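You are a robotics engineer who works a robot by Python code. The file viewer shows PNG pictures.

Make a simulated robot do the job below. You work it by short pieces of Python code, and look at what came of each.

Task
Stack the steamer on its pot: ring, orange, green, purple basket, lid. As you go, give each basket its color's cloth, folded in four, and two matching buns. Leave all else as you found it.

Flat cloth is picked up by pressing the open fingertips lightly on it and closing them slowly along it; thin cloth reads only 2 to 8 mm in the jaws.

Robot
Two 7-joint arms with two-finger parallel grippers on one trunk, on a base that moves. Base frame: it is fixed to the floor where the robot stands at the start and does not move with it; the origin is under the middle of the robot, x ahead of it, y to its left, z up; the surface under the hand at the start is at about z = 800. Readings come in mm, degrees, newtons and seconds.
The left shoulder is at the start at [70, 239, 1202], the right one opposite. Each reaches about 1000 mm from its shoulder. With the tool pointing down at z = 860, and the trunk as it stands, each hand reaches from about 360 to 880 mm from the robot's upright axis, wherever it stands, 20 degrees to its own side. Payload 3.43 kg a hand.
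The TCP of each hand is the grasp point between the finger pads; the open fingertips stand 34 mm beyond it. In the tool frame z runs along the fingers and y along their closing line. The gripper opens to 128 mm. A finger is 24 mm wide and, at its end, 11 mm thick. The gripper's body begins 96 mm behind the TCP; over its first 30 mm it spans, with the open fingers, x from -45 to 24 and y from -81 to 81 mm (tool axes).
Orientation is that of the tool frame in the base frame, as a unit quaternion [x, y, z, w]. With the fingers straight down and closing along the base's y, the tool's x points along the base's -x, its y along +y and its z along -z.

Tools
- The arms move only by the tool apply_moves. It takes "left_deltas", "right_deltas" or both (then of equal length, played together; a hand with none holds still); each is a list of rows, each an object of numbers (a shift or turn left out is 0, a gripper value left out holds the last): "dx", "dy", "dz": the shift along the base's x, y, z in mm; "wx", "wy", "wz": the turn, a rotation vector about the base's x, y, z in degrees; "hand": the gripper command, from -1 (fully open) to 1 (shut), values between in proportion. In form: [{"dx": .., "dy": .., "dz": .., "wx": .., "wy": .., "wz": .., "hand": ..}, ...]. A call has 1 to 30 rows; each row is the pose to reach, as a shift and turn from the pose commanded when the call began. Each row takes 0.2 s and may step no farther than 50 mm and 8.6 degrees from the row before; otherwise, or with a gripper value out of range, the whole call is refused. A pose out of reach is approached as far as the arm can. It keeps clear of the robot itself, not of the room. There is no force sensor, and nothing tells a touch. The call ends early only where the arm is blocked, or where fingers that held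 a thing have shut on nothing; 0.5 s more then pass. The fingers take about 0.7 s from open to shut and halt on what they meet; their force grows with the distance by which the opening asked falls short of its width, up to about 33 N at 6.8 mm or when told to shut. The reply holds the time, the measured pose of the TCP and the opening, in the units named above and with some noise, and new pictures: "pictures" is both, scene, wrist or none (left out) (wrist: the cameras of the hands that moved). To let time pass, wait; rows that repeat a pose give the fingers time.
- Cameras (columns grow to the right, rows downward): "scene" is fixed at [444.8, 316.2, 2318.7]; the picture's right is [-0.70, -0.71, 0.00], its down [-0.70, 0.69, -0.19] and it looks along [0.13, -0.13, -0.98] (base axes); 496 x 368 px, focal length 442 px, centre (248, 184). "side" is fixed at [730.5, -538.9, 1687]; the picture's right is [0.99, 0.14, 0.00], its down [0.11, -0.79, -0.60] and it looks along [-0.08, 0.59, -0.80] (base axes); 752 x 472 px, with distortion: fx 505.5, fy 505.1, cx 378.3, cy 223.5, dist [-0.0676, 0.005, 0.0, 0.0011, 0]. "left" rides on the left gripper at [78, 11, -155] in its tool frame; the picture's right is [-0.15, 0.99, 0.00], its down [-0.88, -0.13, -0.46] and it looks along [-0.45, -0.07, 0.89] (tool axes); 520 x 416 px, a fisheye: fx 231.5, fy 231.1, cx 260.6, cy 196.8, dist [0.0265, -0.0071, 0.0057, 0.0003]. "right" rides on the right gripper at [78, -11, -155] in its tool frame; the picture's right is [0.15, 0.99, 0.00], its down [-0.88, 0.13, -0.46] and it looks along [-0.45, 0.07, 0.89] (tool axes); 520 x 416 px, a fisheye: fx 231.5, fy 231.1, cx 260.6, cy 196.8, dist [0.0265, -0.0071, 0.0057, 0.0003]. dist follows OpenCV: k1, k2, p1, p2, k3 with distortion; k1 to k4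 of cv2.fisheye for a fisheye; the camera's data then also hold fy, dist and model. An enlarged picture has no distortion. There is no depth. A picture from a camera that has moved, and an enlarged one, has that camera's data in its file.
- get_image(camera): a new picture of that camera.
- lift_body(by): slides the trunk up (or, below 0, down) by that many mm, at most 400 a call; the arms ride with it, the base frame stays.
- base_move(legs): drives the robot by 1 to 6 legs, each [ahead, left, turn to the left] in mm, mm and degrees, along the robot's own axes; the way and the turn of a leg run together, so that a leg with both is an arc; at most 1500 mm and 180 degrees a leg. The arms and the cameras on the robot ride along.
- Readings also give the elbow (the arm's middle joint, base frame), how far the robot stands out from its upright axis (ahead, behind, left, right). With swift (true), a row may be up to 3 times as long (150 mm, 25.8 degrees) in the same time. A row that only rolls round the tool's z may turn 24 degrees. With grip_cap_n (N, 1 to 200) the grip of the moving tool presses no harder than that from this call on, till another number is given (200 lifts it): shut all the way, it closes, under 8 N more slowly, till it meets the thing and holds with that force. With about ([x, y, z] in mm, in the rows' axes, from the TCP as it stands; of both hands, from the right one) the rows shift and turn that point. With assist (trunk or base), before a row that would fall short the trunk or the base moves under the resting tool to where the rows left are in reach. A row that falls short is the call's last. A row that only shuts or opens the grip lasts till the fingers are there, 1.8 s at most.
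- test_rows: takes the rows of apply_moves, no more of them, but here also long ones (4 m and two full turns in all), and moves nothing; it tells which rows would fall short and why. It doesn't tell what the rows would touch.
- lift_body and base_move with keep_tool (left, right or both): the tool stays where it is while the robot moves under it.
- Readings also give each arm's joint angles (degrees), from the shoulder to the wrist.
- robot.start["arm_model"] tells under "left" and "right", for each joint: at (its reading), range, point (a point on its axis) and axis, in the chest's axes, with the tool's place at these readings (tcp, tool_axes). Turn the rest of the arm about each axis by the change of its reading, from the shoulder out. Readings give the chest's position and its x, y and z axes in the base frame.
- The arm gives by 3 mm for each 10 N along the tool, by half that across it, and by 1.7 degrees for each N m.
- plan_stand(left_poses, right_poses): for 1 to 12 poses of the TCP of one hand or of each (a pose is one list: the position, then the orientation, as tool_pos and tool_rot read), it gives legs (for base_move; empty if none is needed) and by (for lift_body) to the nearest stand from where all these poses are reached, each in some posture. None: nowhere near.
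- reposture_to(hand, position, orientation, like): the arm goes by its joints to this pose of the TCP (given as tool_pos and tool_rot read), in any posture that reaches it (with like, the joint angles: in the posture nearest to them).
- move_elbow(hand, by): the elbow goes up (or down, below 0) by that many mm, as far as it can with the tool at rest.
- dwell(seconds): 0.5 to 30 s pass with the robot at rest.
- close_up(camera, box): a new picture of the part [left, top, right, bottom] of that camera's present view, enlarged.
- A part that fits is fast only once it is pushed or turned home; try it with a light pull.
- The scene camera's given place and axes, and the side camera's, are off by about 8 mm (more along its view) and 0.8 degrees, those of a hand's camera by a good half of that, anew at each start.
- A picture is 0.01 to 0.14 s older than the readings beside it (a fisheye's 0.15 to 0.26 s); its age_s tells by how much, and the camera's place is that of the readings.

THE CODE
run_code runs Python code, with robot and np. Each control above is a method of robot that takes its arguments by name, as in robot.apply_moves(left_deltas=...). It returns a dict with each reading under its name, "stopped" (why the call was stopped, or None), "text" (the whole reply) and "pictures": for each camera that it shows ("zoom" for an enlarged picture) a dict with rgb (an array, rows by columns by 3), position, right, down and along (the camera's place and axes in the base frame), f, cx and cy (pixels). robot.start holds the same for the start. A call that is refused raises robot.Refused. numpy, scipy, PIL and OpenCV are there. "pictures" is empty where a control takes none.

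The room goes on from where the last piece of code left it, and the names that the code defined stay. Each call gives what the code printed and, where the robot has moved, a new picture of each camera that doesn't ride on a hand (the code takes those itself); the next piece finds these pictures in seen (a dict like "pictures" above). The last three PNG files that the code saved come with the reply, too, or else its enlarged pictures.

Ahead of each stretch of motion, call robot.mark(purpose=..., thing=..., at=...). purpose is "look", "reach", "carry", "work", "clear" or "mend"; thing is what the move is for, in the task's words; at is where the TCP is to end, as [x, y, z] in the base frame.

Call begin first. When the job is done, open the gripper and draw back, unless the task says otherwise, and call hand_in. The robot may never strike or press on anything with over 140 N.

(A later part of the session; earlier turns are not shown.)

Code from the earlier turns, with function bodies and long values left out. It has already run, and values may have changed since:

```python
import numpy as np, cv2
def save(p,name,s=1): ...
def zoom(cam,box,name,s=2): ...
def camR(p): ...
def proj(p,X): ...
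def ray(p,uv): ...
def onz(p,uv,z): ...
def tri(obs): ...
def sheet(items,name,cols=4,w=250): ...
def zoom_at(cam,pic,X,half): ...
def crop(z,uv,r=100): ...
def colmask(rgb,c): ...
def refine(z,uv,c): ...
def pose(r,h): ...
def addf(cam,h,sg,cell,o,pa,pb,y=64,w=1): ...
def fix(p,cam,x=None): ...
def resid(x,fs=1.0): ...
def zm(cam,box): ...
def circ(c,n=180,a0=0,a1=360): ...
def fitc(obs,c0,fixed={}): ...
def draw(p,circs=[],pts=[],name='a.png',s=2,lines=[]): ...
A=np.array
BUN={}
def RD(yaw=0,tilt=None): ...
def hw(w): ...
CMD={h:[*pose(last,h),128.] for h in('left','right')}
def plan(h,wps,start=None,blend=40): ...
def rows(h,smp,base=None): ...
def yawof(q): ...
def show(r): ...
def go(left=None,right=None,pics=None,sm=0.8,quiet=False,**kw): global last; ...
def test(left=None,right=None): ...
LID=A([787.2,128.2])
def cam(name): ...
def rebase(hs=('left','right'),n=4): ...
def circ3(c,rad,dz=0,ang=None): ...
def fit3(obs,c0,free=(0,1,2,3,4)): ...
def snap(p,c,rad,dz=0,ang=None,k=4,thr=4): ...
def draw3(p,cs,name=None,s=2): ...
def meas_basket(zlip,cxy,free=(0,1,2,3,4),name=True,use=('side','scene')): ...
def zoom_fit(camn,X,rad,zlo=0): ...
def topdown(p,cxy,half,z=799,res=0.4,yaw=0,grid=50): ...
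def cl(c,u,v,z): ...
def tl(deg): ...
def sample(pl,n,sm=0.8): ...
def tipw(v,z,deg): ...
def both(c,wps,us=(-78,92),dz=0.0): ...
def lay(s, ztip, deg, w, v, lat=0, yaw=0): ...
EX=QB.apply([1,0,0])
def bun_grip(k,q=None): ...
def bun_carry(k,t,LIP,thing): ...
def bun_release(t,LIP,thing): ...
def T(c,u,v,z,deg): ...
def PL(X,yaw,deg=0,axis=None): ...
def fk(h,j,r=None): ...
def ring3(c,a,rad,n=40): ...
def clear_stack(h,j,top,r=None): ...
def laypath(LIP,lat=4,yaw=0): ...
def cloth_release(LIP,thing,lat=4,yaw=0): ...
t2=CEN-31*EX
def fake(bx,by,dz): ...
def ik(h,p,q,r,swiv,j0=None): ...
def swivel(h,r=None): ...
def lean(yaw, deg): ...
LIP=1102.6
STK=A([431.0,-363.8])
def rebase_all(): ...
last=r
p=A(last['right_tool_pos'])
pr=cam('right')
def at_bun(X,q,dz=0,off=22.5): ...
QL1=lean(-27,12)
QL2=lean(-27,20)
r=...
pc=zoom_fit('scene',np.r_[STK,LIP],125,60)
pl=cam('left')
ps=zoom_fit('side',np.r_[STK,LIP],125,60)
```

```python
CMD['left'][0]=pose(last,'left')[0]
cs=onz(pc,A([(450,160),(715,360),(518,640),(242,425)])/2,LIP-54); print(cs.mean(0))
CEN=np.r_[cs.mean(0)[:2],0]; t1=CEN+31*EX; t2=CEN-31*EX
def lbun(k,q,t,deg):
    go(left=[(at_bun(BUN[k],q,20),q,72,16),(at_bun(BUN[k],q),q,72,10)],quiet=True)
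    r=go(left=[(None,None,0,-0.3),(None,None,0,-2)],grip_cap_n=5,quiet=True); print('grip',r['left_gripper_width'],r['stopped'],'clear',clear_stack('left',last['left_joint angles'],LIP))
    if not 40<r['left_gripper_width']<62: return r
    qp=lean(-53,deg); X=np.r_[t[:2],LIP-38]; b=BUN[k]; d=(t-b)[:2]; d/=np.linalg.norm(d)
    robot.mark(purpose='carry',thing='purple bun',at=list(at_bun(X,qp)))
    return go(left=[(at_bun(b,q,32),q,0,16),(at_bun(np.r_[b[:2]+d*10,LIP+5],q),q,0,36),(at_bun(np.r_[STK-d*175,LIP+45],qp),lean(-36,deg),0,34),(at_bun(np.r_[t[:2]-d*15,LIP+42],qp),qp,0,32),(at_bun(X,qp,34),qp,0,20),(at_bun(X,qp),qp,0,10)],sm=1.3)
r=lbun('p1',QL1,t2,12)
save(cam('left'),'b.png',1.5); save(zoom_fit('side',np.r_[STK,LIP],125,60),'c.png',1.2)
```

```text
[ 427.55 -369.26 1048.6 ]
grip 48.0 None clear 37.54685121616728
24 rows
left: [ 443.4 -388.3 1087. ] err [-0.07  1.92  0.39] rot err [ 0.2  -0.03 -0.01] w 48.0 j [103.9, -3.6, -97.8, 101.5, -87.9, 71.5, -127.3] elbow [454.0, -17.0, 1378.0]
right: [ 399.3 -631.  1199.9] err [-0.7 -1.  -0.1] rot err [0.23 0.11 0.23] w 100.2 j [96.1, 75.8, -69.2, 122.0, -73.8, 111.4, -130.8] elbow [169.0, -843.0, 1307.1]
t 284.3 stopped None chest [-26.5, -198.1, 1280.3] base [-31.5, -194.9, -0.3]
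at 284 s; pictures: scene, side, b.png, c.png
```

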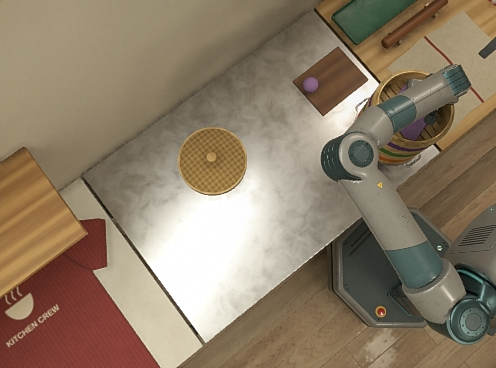

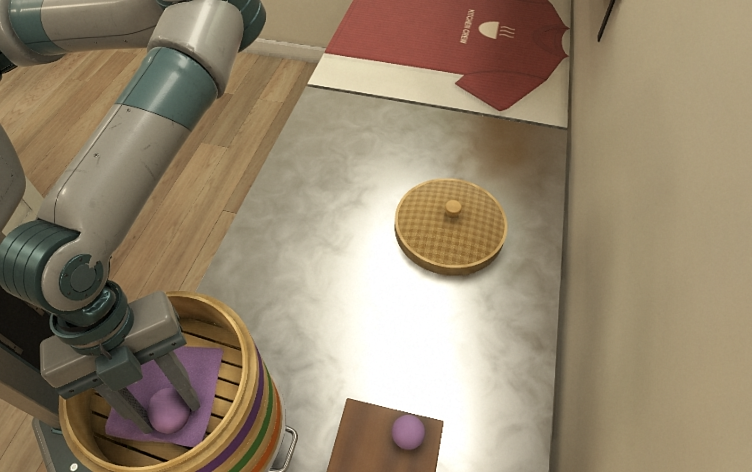

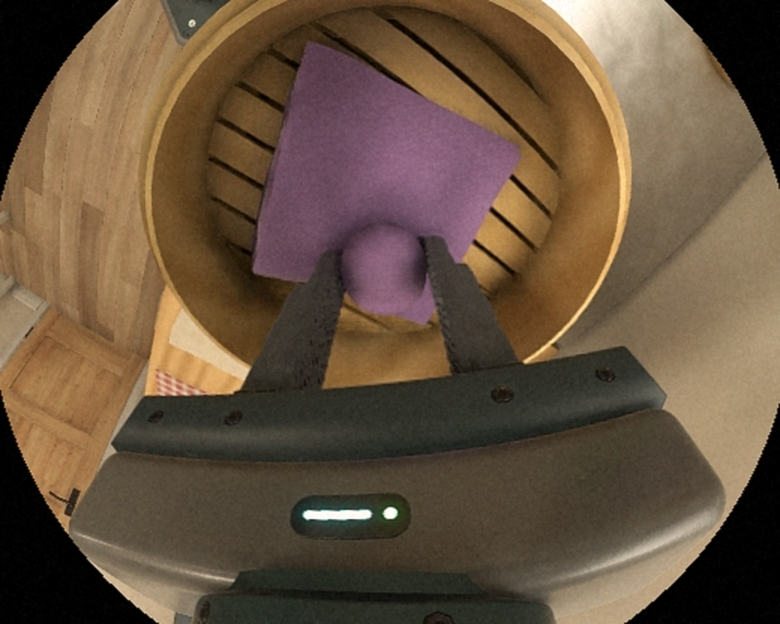

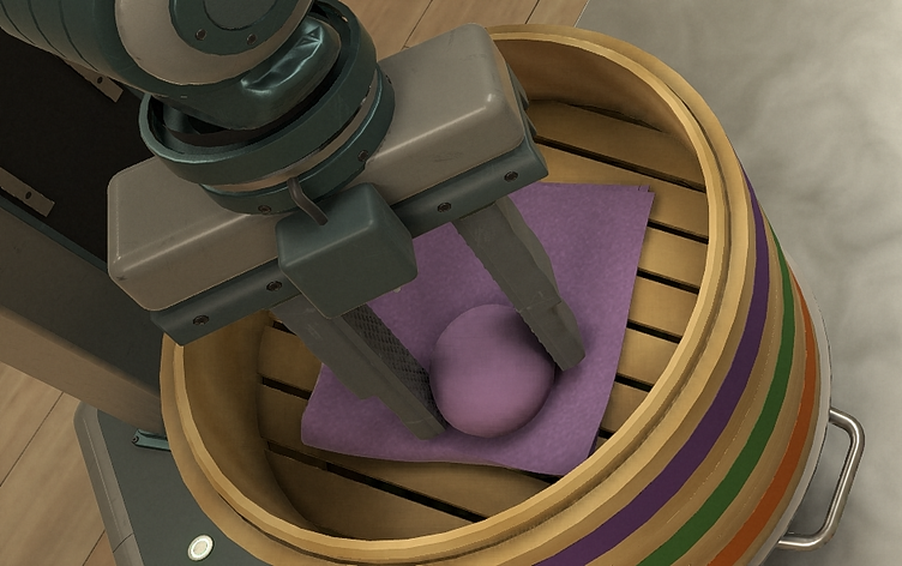

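```python
def lrelease(t,deg):
    qp=lean(-53,deg); X=np.r_[t[:2],LIP-38]; robot.mark(purpose='clear',thing='purple bun',at=list(at_bun(X,qp,76)))
    return go(left=[(None,None,66,-0.3),(None,None,66,-2.5),(at_bun(X,qp,24),qp,66,14),(at_bun(X,qp,76)+[8,2,0],qp,66,28)],quiet=True)
lrelease(t2,12)
robot.mark(purpose='reach',thing='purple bun',at=list(at_bun(BUN['p2'],QL2)))
r=go(left=[((620,-335,LIP+62),lean(-38,17),72,38),(at_bun(BUN['p2'],QL2,215)+[-6,0,0],QL2,72,38),(at_bun(BUN['p2'],QL2,50),QL2,72,32)],sm=1.4)
print('clear',clear_stack('left',last['left_joint angles'],LIP))
pc=zoom_fit('scene',np.r_[STK,LIP],125,60); save(pc,'a.png',1.5)
pl=cam('left'); draw(pl,[np.r_[BUN['p2'],27.4]],name='b.png',s=1.5)
```

```text
16 rows
left: [ 735.1 -307.6  897.8] err [-0.64  2.21  0.66] rot err [ 0.18 -0.19 -0.21] w 72.0 j [83.1, -3.1, -106.7, 54.6, -99.0, 55.9, -143.3] elbow [462.0, -12.0, 1221.0]
right: [ 399.3 -631.  1200. ] err [-0.7 -1.   0. ] rot err [0.23 0.11 0.23] w 100.2 j [96.1, 76.0, -69.2, 122.1, -73.8, 111.3, -130.8] elbow [168.0, -843.0, 1307.0]
t 290.4 stopped None chest [-25.8, -197.8, 1281.0] base [-31.5, -194.9, -0.3]
clear 77.24751136204006
at 290 s; pictures: scene, side, a.png, b.png
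```

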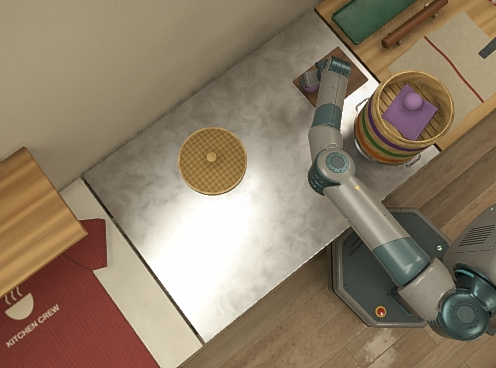

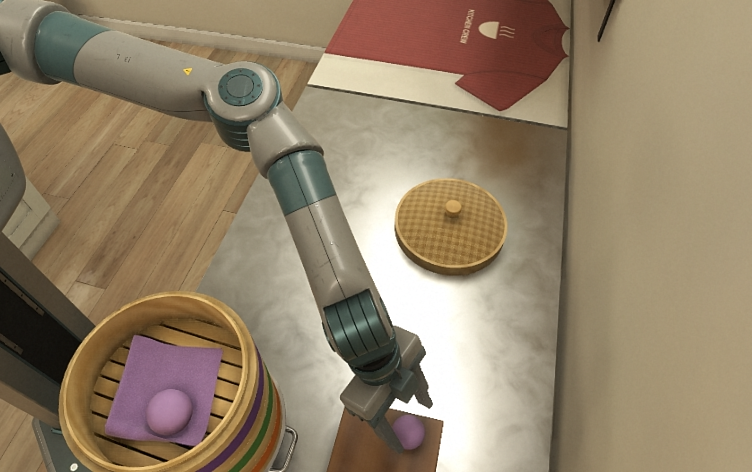

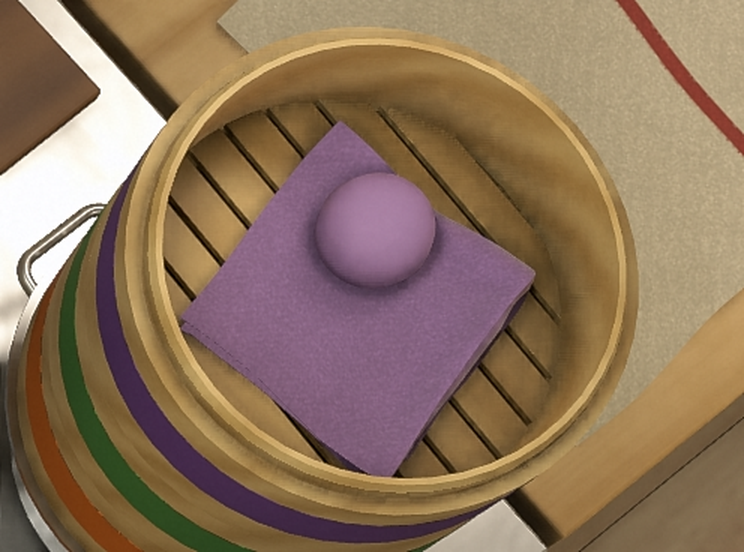

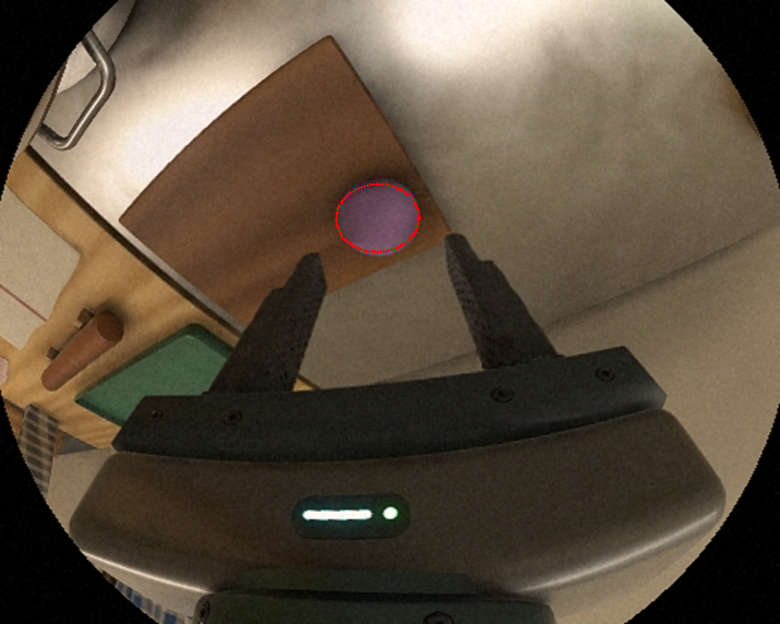

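```python
CMD['left'][0]=CMD['left'][0]+A([-0.3,2.0,0.3])
b1=onz(pc,A([(375,229)])/1.5,LIP-37)[0]; print(b1,t2)
t1=np.r_[b1[:2],0]+63*EX; print(t1)
r=lbun('p2',QL2,t1,20)
save(cam('left'),'b.png',1.5); save(zoom_fit('side',np.r_[STK,LIP],125,60),'c.png',1.2)
ls=zoom_fit('side',np.r_[LID,870],130,70); save(ls,'a.png',1.5)
```

```text
[ 445.21 -389.98 1065.6 ] [ 446.29 -393.96    0.  ]
[ 407.12 -339.8     0.  ]
grip 48.6 None clear 71.14214671362257
26 rows
left: [ 402.2 -333.5 1086.9] err [-0.29  0.15  1.16] rot err [ 0.14 -0.15 -0.14] w 47.4 j [105.0, 4.5, -99.0, 121.3, -100.3, 67.3, -112.3] elbow [456.0, 44.0, 1388.0]
right: [ 399.4 -631.  1199.9] err [-0.6 -1.  -0.1] rot err [0.23 0.11 0.23] w 100.2 j [96.0, 75.9, -69.3, 122.1, -73.9, 111.3, -130.9] elbow [169.0, -843.0, 1307.0]
t 300.5 stopped None chest [-26.5, -197.7, 1281.6] base [-31.5, -194.9, -0.3]
at 301 s; pictures: scene, side, b.png, c.png, a.png
```

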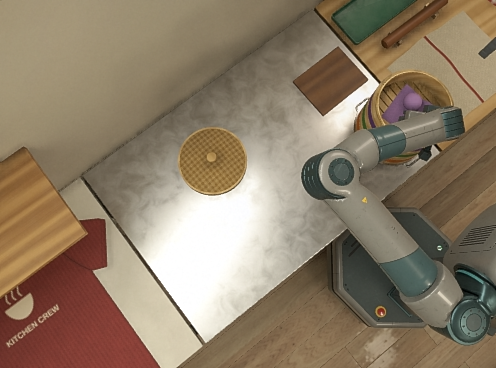

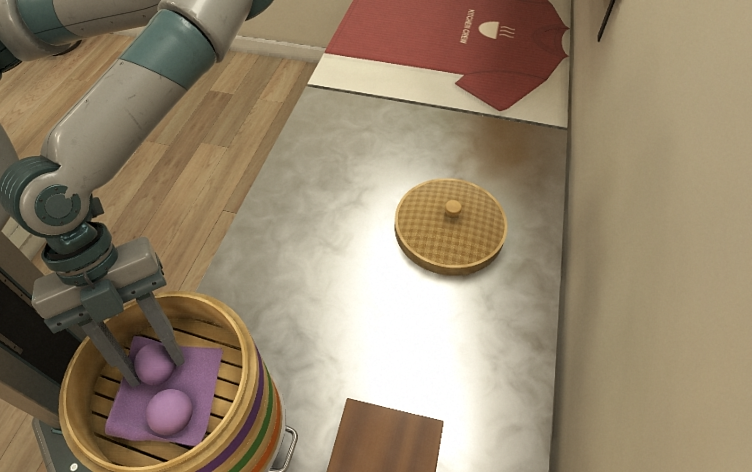

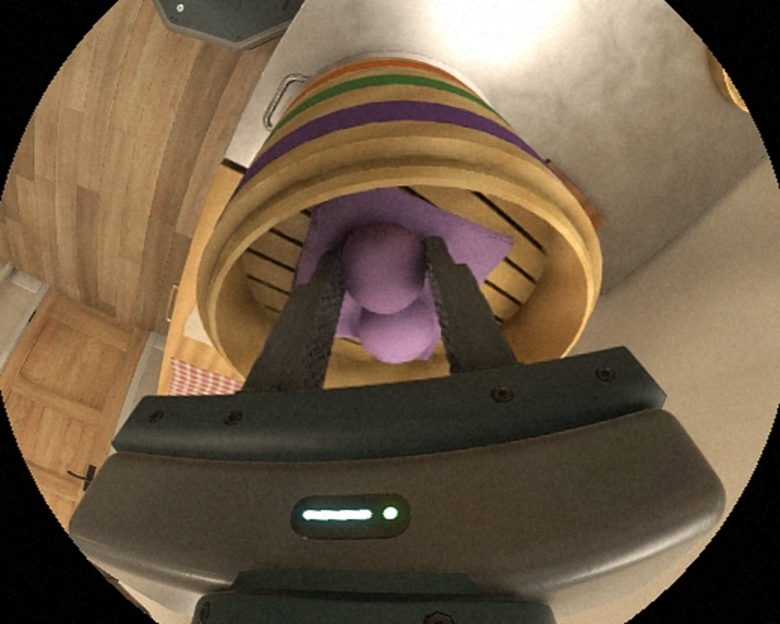

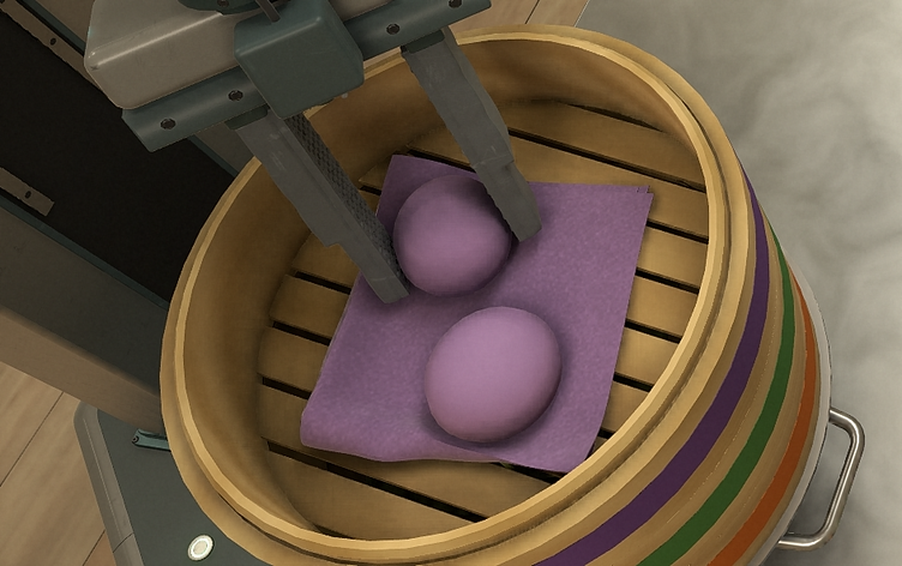

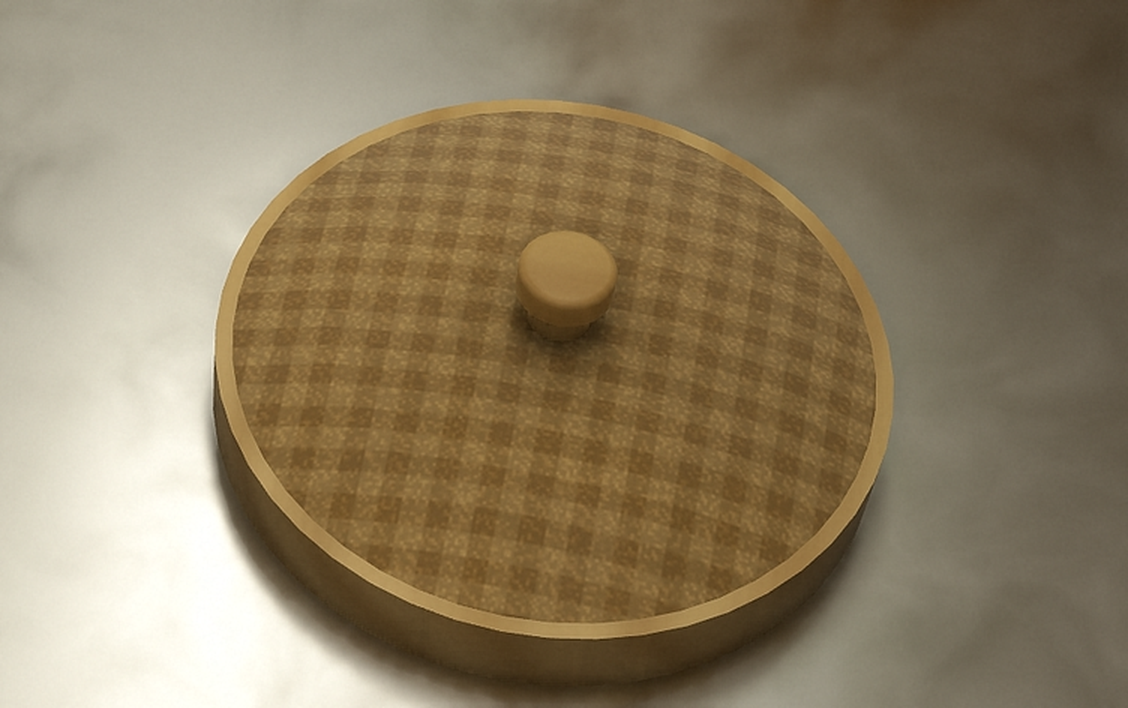

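```python
for uv,rad in(((560,341),12),((563,325),17)):
    zs=np.arange(830,880,1.); ds=[np.linalg.norm(onz(ls,A([uv])/1.5,z)[0][:2]-LID) for z in zs]; print(uv,[(z,round(d,1)) for z,d in zip(zs,ds) if abs(d-rad)<0.6])
QK=lean(0,15); KN=np.r_[LID,867.]
QP=lean(-45,15); KS=np.r_[STK,867+(LIP-11.2-800)]
test(left=[((560,-150,1175),lean(-30,17)),(at_bun(KN,QK,110),QK),(at_bun(KN,QK),QK),(at_bun(KN,QK,300)+[-120,-130,0],lean(-15,15)),(at_bun(KS,QP,45),QP),(at_bun(KS,QP),QP)])
lrelease(t1,20)
robot.mark(purpose='reach',thing='lid',at=list(at_bun(KN,QK)))
r=go(left=[((510,-190,LIP+62),lean(-35,18),60,42),(at_bun(KN,QK,120)+[-20,-25,0],QK,60,44),(at_bun(KN,QK,40),QK,60,26)],sm=1.5,grip_cap_n=200)
pc=zoom_fit('scene',np.r_[STK,LIP],125,60); save(pc,'a.png',1.5)
pl=cam('left'); draw(pl,[np.r_[LID,828.8,118.8],np.r_[LID,874.4,17.2]],name='b.png',s=2)
save(zoom_fit('side',np.r_[STK,LIP],125,60),'c.png',1.2)
```

```text
(560, 341) [(np.float64(850.0), np.float64(11.9))]
(563, 325) [(np.float64(865.0), np.float64(16.6)), (np.float64(866.0), np.float64(17.4))]
every row is in reach
19 rows
left: [781.5 128.7 928.8] err [0.12 0.5  0.07] rot err [ 0.24  0.07 -0.08] w 60.3 j [86.9, 33.2, -105.8, 61.5, -92.0, 60.3, -148.9] elbow [414.9, 251.0, 1253.0]
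right: [ 399.8 -630.7 1200.1] err [-0.2 -0.7  0.1] rot err [0.23 0.11 0.23] w 100.2 j [96.0, 76.1, -69.3, 122.0, -73.9, 111.3, -131.2] elbow [167.0, -844.0, 1307.0]
t 307.5 stopped None chest [-25.9, -196.0, 1281.2] base [-31.5, -194.9, -0.3]
at 307 s; pictures: scene, side, a.png, b.png, c.png
```

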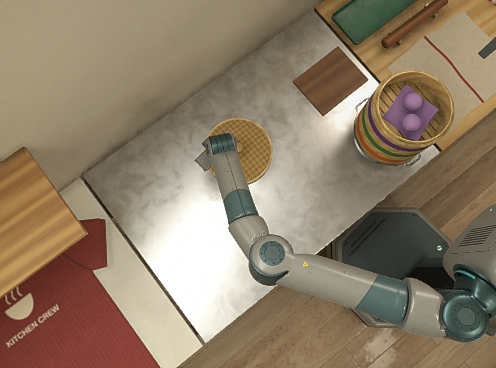

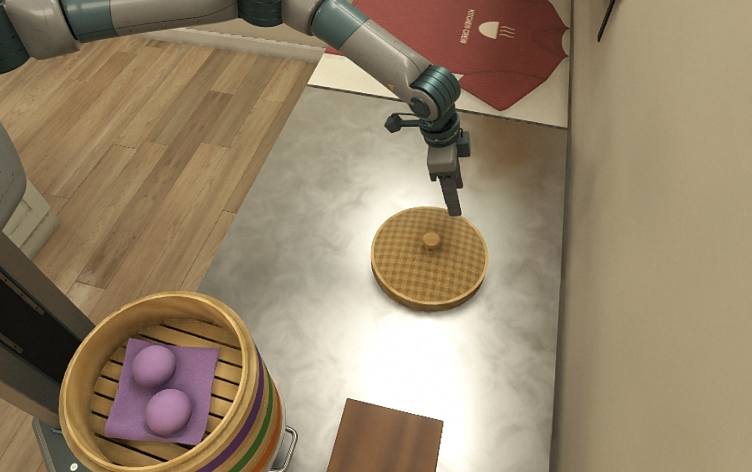

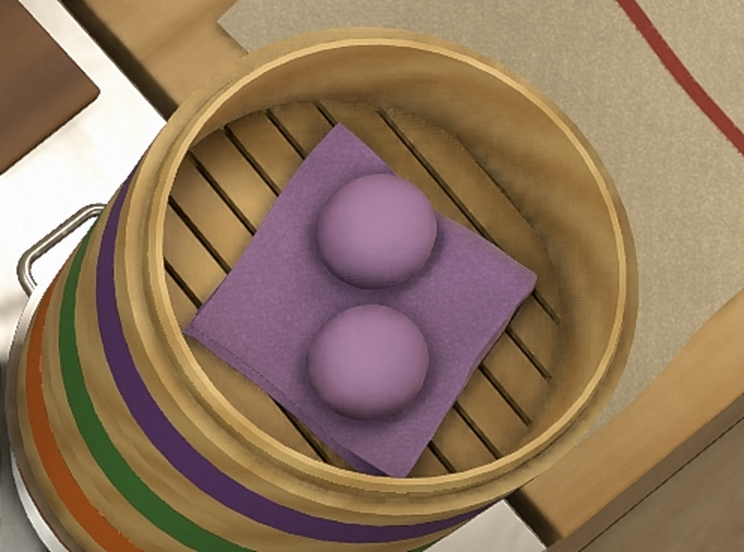

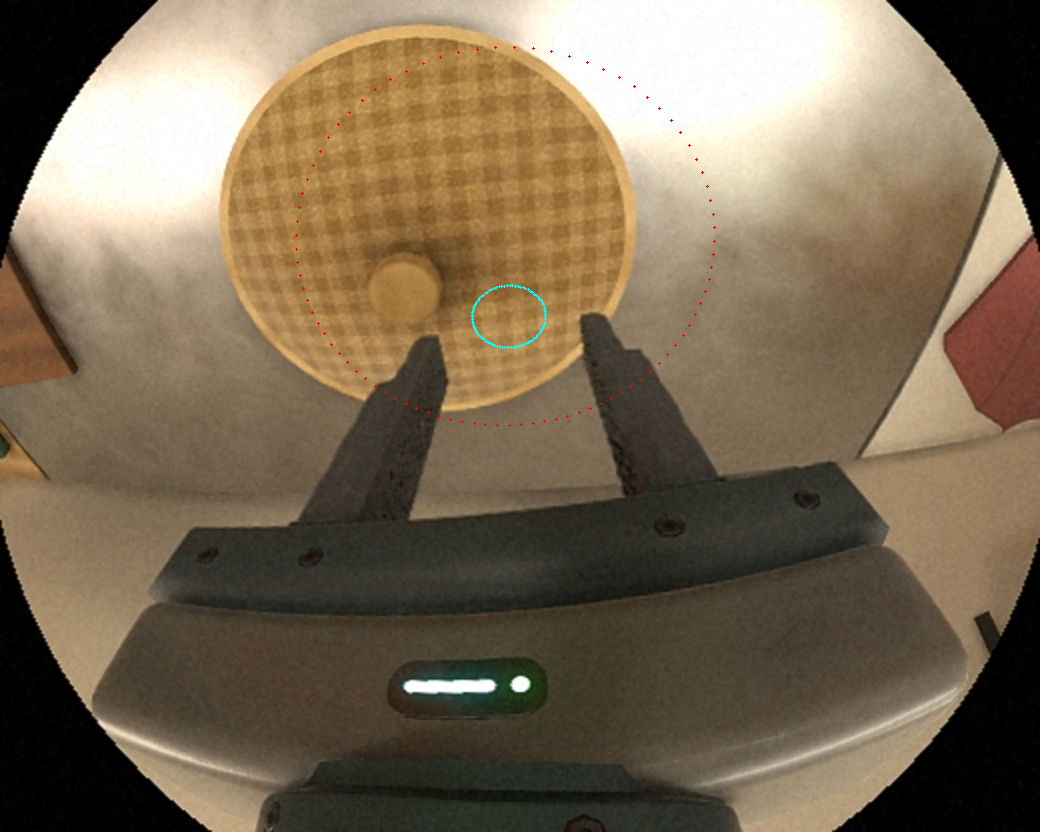

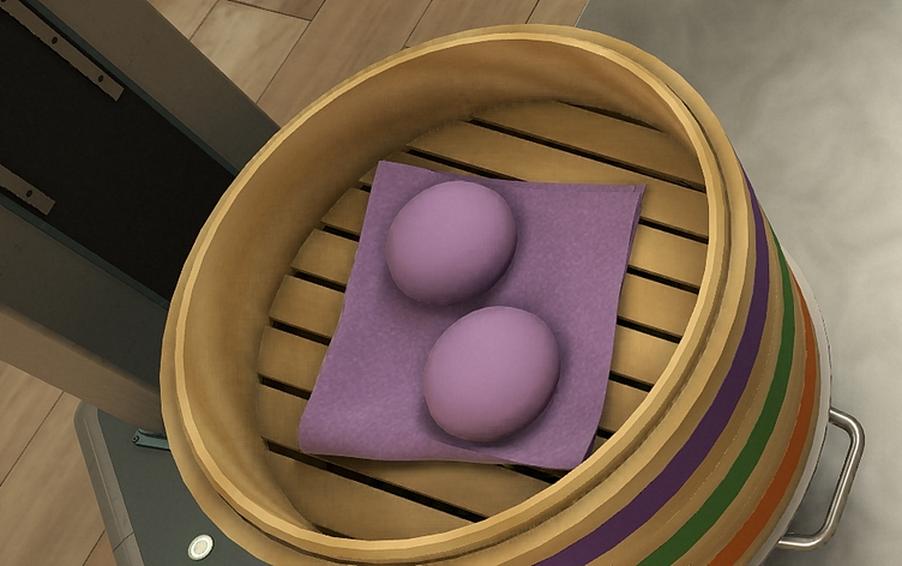

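```python
lf=fitc([(pl,A([(420,24),(220,220),(636,225),(455,410),(280,82),(570,85)])/2)],[760,75,828.8,118.8],{2:828.8,3:118.8}); print(lf)
cl_=np.r_[lf[0][:3],0,0]
ls=zoom_fit('side',cl_[:3]+[0,0,30],135,60); lc=zoom_fit('scene',cl_[:3],135)
for it in range(4):
    cl_,e=fit3([(pp,snap(pp,cl_,118.8,k=k),118.8,0) for pp,k in((ls,5),(lc,6),(pl,3))],cl_); 
print(cl_,e)
for nm,pp,k in(('side',ls,5),('scene',lc,6),('left',pl,3)): print(nm,fit3([(pp,snap(pp,cl_,118.8,k=k),118.8,0)],np.r_[cl_[:2],828.8,0,0],free=(0,1)))
print('knob',onz(pl,A([(405,291)])/2,873))
draw3(ls,[(cl_,118.8,0),(cl_,17.2,45.6)],'a.png',1.5)
save(zoom_fit('scene',np.r_[STK,LIP-50],95),'b.png',2)
c,_,_=meas_basket(LIP,STK,name=False)
```

```text
(array([767.87,  82.22, 828.8 , 118.8 ]), 1.692632418095943)
[767.07  82.34 825.93  -0.2   -0.45] 0.4721357644507478
side (array([765.8 ,  80.87, 828.8 ,   0.  ,   0.  ]), 1.3077628069103753)
scene (array([765.51,  83.88, 828.8 ,   0.  ,   0.  ]), 1.8477938980080637)
left (array([767.58,  82.29, 828.8 ,   0.  ,   0.  ]), 1.1470723617565)
knob [[765.03  83.54 873.  ]]
basket [ 431.01 -363.74 1102.51   -0.04    0.12] 0.18263856115049037
at 307 s; pictures: a.png, b.png
```

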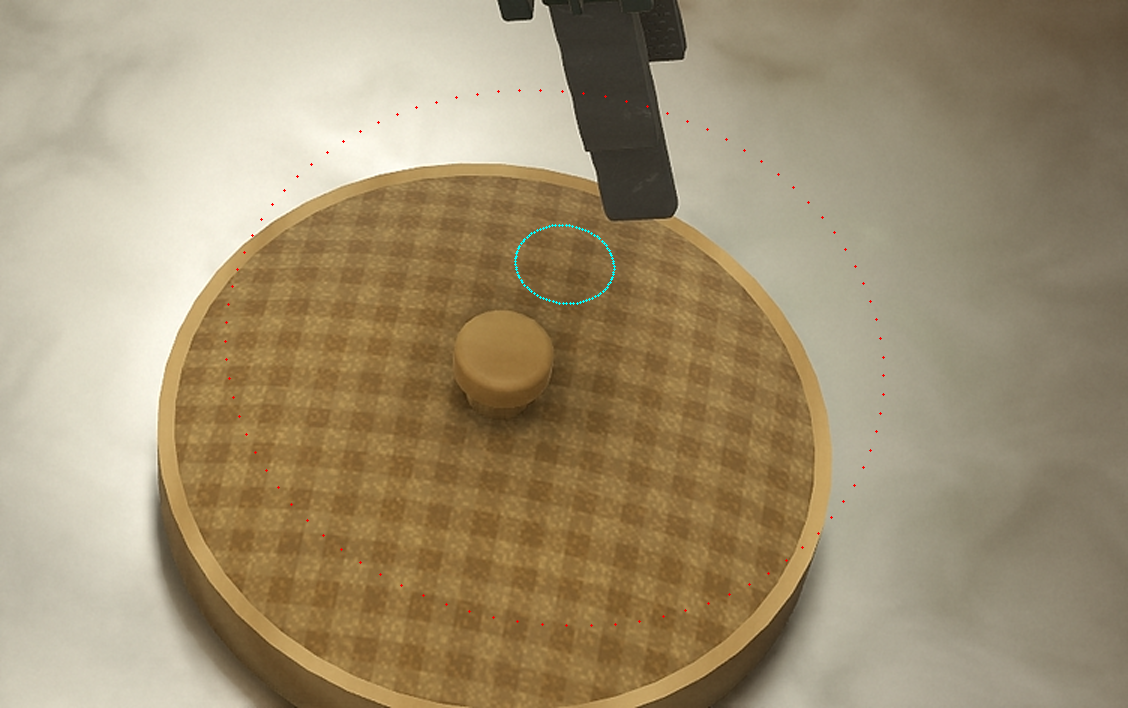

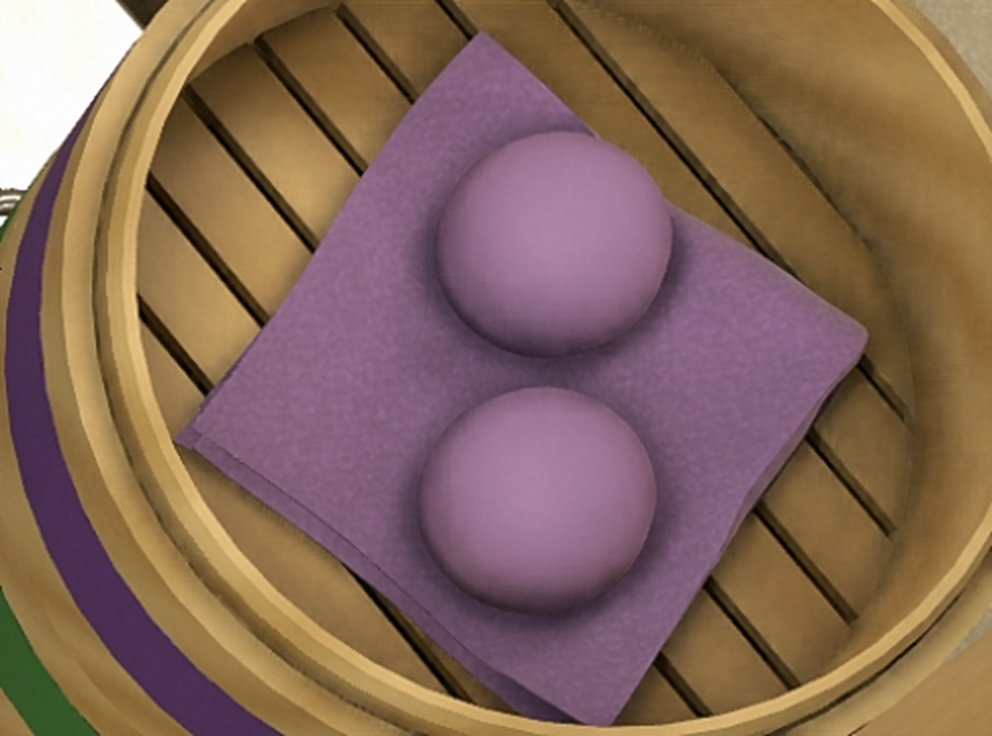

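```python
def meas_lid(guess):
    c=np.r_[guess,828.8,0,0]
    ls=zoom_fit('side',c[:3]+[0,0,30],150,60); lc=zoom_fit('scene',c[:3],150); pl=cam('left')
    for it,kk in enumerate((3,2,1,1)):
        c,e=fit3([(pp,snap(pp,c,118.8,k=k*kk),118.8,0) for pp,k in((ls,4),(lc,4))],c,free=(0,1))
    print(c,e)
    for nm,pp,k in(('side',ls,5),('scene',lc,6),('left',pl,3)): print(nm,fit3([(pp,snap(pp,c,118.8,k=k),118.8,0)],c,free=(0,1)))
    draw3(ls,[(c,118.8,0),(c,17.2,45.6)],'a.png',1.5); draw3(pl,[(c,118.8,0),(c,17.2,45.6)],'b.png',2); draw3(lc,[(c,118.8,0),(c,17.2,45.6)],'c.png',1.5)
    return c
g=onz(ls,A([(503,351)])/1.5,874.4)[0]; print(g)
cl_=meas_lid(g[:2])
```

```text
[748.    40.35 874.4 ]
[748.58  40.37 828.8    0.     0.  ] 0.2826951853435702
side (array([748.51,  40.19, 828.8 ,   0.  ,   0.  ]), 0.09729630879076012)
scene (array([749.15,  42.44, 828.8 ,   0.  ,   0.  ]), 0.1894016608764133)
left (array([748.37,  39.51, 828.8 ,   0.  ,   0.  ]), 1.1519451817655124)
at 307 s; pictures: a.png, b.png, c.png
```

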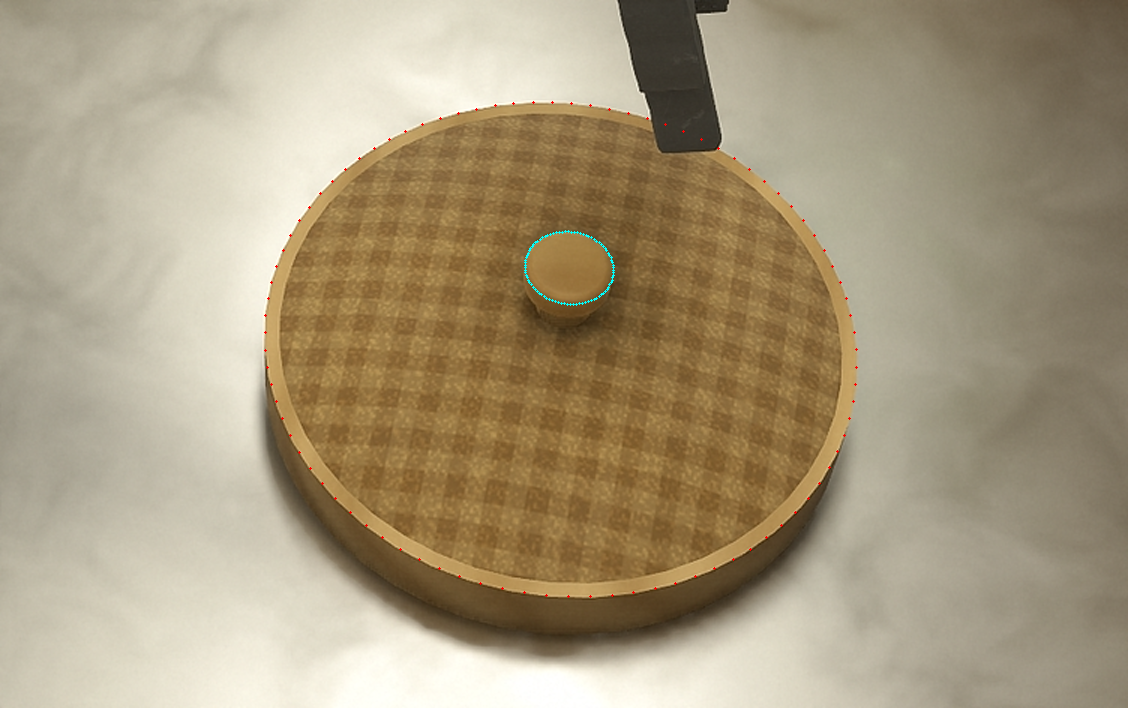

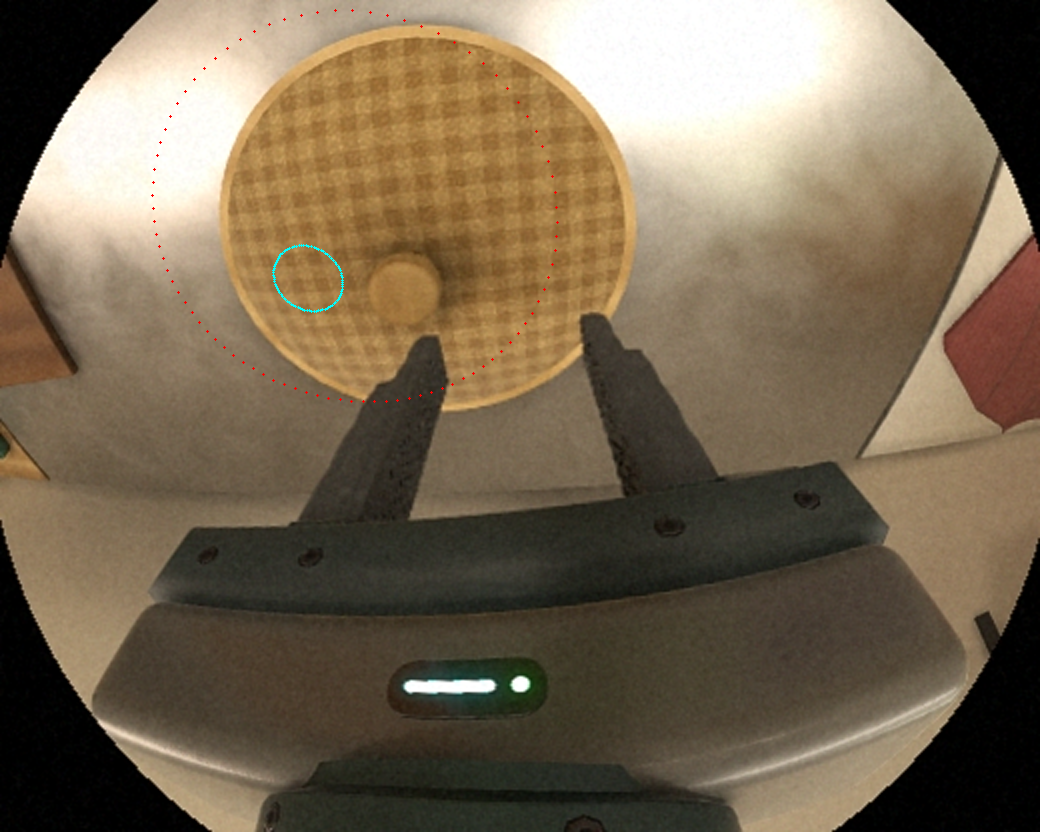

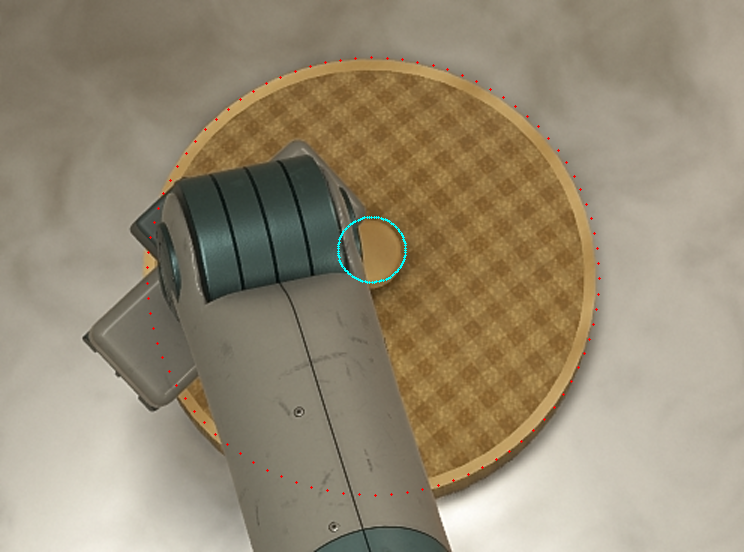

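```python
r=robot.dwell(seconds=0.7); last=r; show(r)
cl_=meas_lid(cl_[:2])
```

```text
left: [781.4 128.6 928.7] err [ 0.02  0.4  -0.03] rot err [ 0.24  0.07 -0.08] w 60.3 j [86.9, 33.2, -105.8, 61.5, -92.0, 60.3, -148.9] elbow [414.9, 251.0, 1253.0]
right: [ 399.8 -630.6 1200. ] err [-0.2 -0.6  0. ] rot err [0.23 0.11 0.23] w 100.2 j [96.0, 76.1, -69.3, 122.0, -73.9, 111.3, -131.2] elbow [167.0, -844.0, 1307.0]
t 308.2 stopped None chest [-25.8, -196.0, 1281.2] base [-31.5, -194.9, -0.3]
[747.46  38.01 828.8    0.     0.  ] 0.18421013544787002
side (array([747.53,  37.88, 828.8 ,   0.  ,   0.  ]), 0.11674154540179416)
scene (array([747.37,  38.28, 828.8 ,   0.  ,   0.  ]), 0.2038103644132292)
left (array([748.44,  40.33, 828.8 ,   0.  ,   0.  ]), 0.5870729393997038)
at 308 s; pictures: scene, side, a.png, b.png, c.png
```

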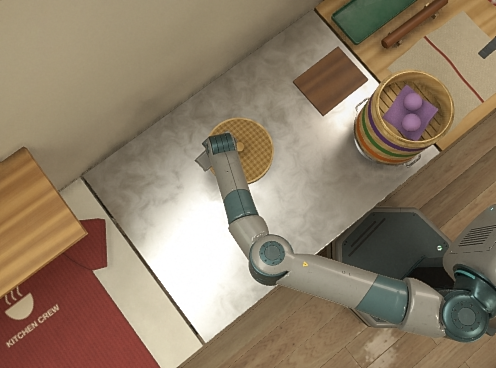

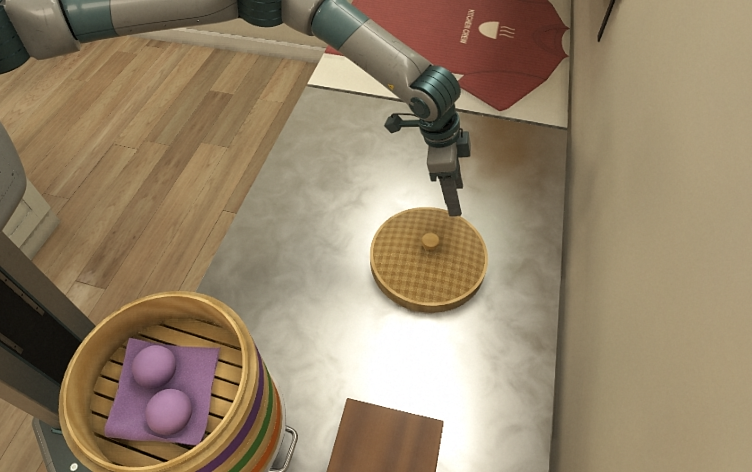

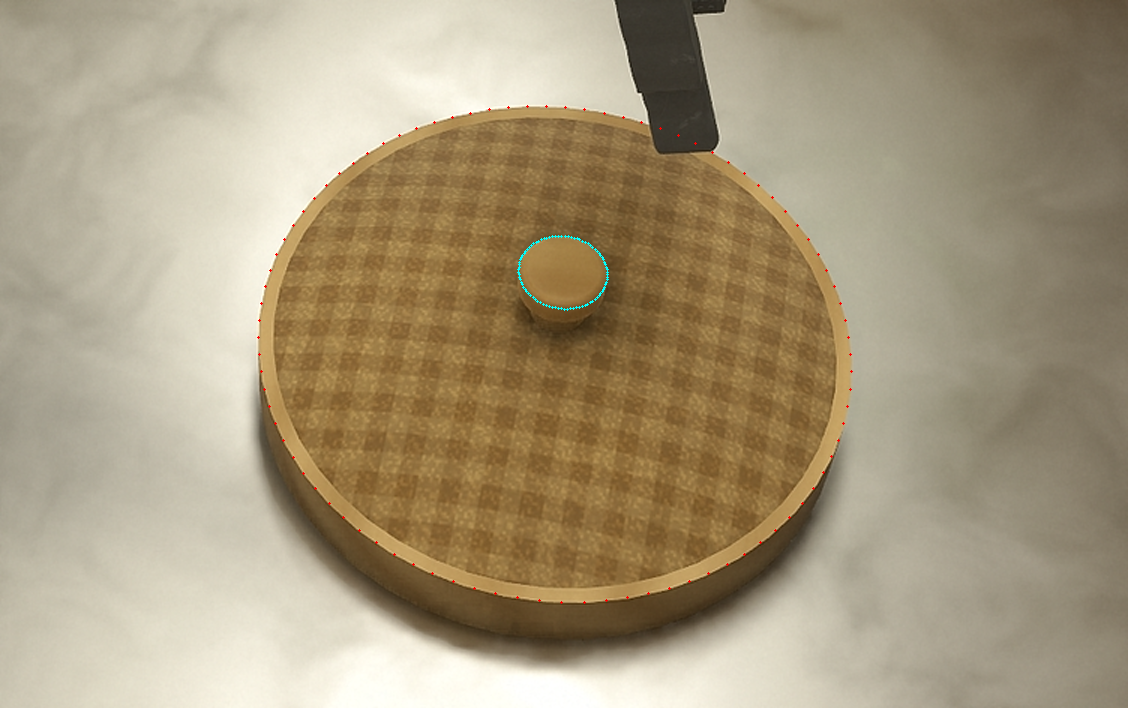

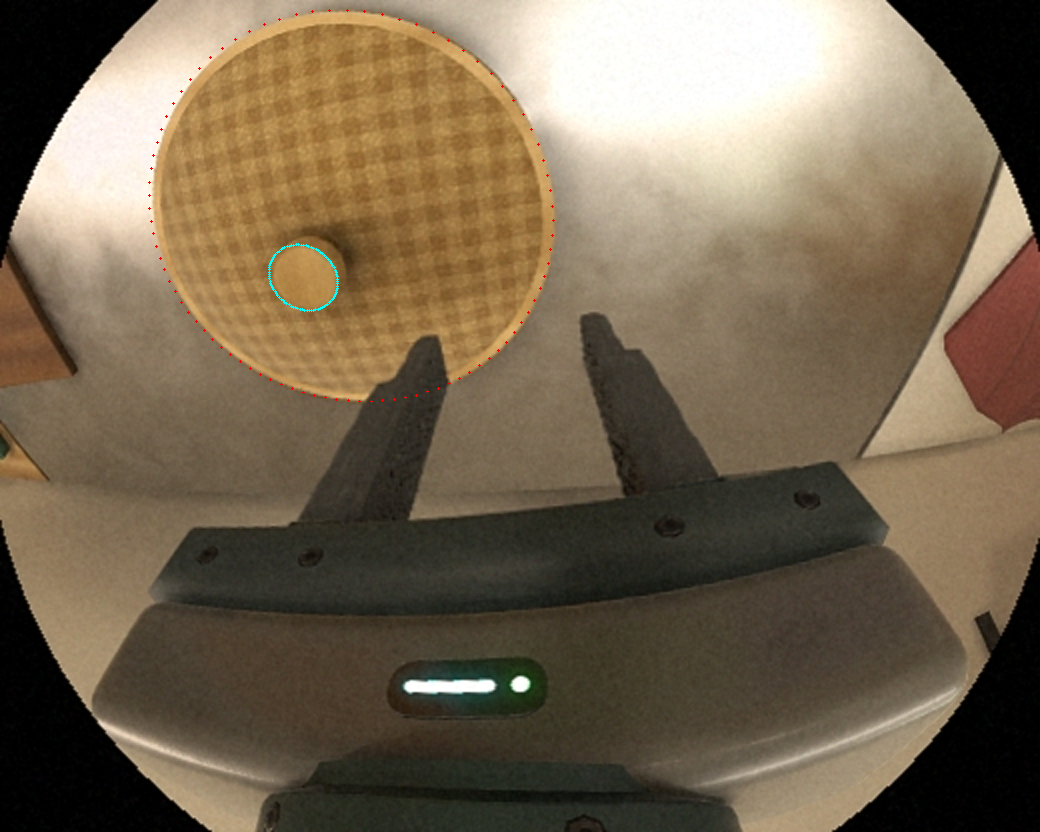

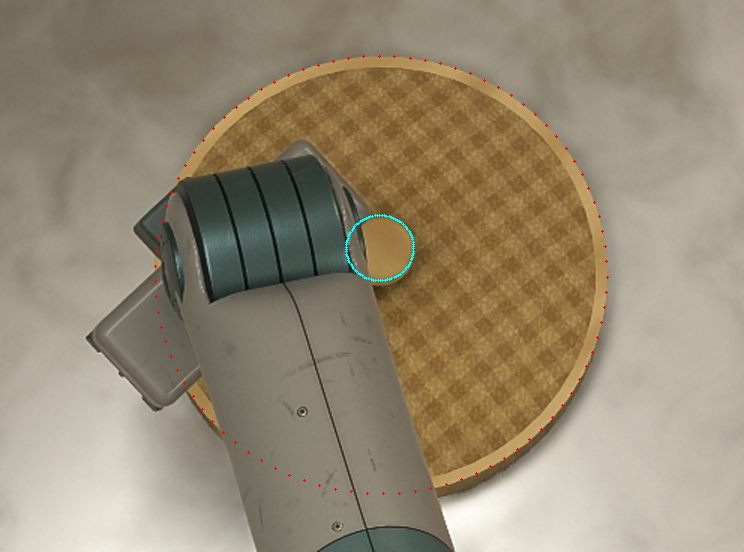

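```python
LID=A([747.6,38.4]); KN=np.r_[LID,868.]
robot.mark(purpose='reach',thing='lid',at=list(at_bun(KN,QK)))
r=go(left=[(at_bun(KN,QK,40),QK,60,26)],sm=1.0)
pl=cam('left'); draw(pl,[np.r_[LID,828.8,118.8],np.r_[LID,874.4,17.2]],name='b.png',s=2)
ls=zoom_fit('side',np.r_[LID,858],150,60); cc,e=fit3([(ls,snap(ls,np.r_[LID,828.8,0,0],118.8,k=5),118.8,0)],np.r_[LID,828.8,0,0],free=(0,1)); print(cc,e)
if np.linalg.norm(cc[:2]-LID)<2 and e<0.3:
    r=go(left=[(at_bun(KN,QK,14),QK,58,14),(at_bun(KN,QK),QK,56,8),(None,None,56,-0.5),(None,None,32,-3),(None,None,0,-1.5)])
    save(zoom_fit('side',np.r_[LID,880],90,60),'a.png',1.5)
```

```text
5 rows
left: [741.6  39.4 930.4] err [-0.18  1.    0.67] rot err [ 0.34 -0.06  0.04] w 60.3 j [89.8, 31.0, -109.4, 75.5, -97.3, 60.7, -131.1] elbow [424.0, 237.0, 1268.0]
right: [ 399.8 -630.9 1200. ] err [-0.2 -0.9  0. ] rot err [0.23 0.11 0.23] w 100.2 j [96.1, 76.0, -69.2, 121.8, -73.8, 111.5, -131.1] elbow [168.0, -843.0, 1306.0]
t 309.6 stopped None chest [-26.0, -196.3, 1279.7] base [-31.5, -194.9, -0.3]
[747.47  37.88 828.8    0.     0.  ] 0.11863731391602528
10 rows
left: [741.8  38.6 889.6] err [ 0.02  0.2  -0.13] rot err [ 0.24 -0.06 -0.08] w 32.7 j [86.2, 29.9, -109.8, 72.9, -99.1, 57.8, -131.2] elbow [426.0, 230.0, 1243.0]
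right: [ 399.8 -630.9 1200. ] err [-0.2 -0.9  0. ] rot err [0.23 0.11 0.23] w 100.2 j [96.1, 76.0, -69.2, 121.8, -73.8, 111.4, -131.1] elbow [168.0, -844.0, 1306.0]
t 312.4 stopped None chest [-25.9, -196.3, 1279.6] base [-31.5, -194.9, -0.3]
at 312 s; pictures: scene, side, b.png, a.png
```

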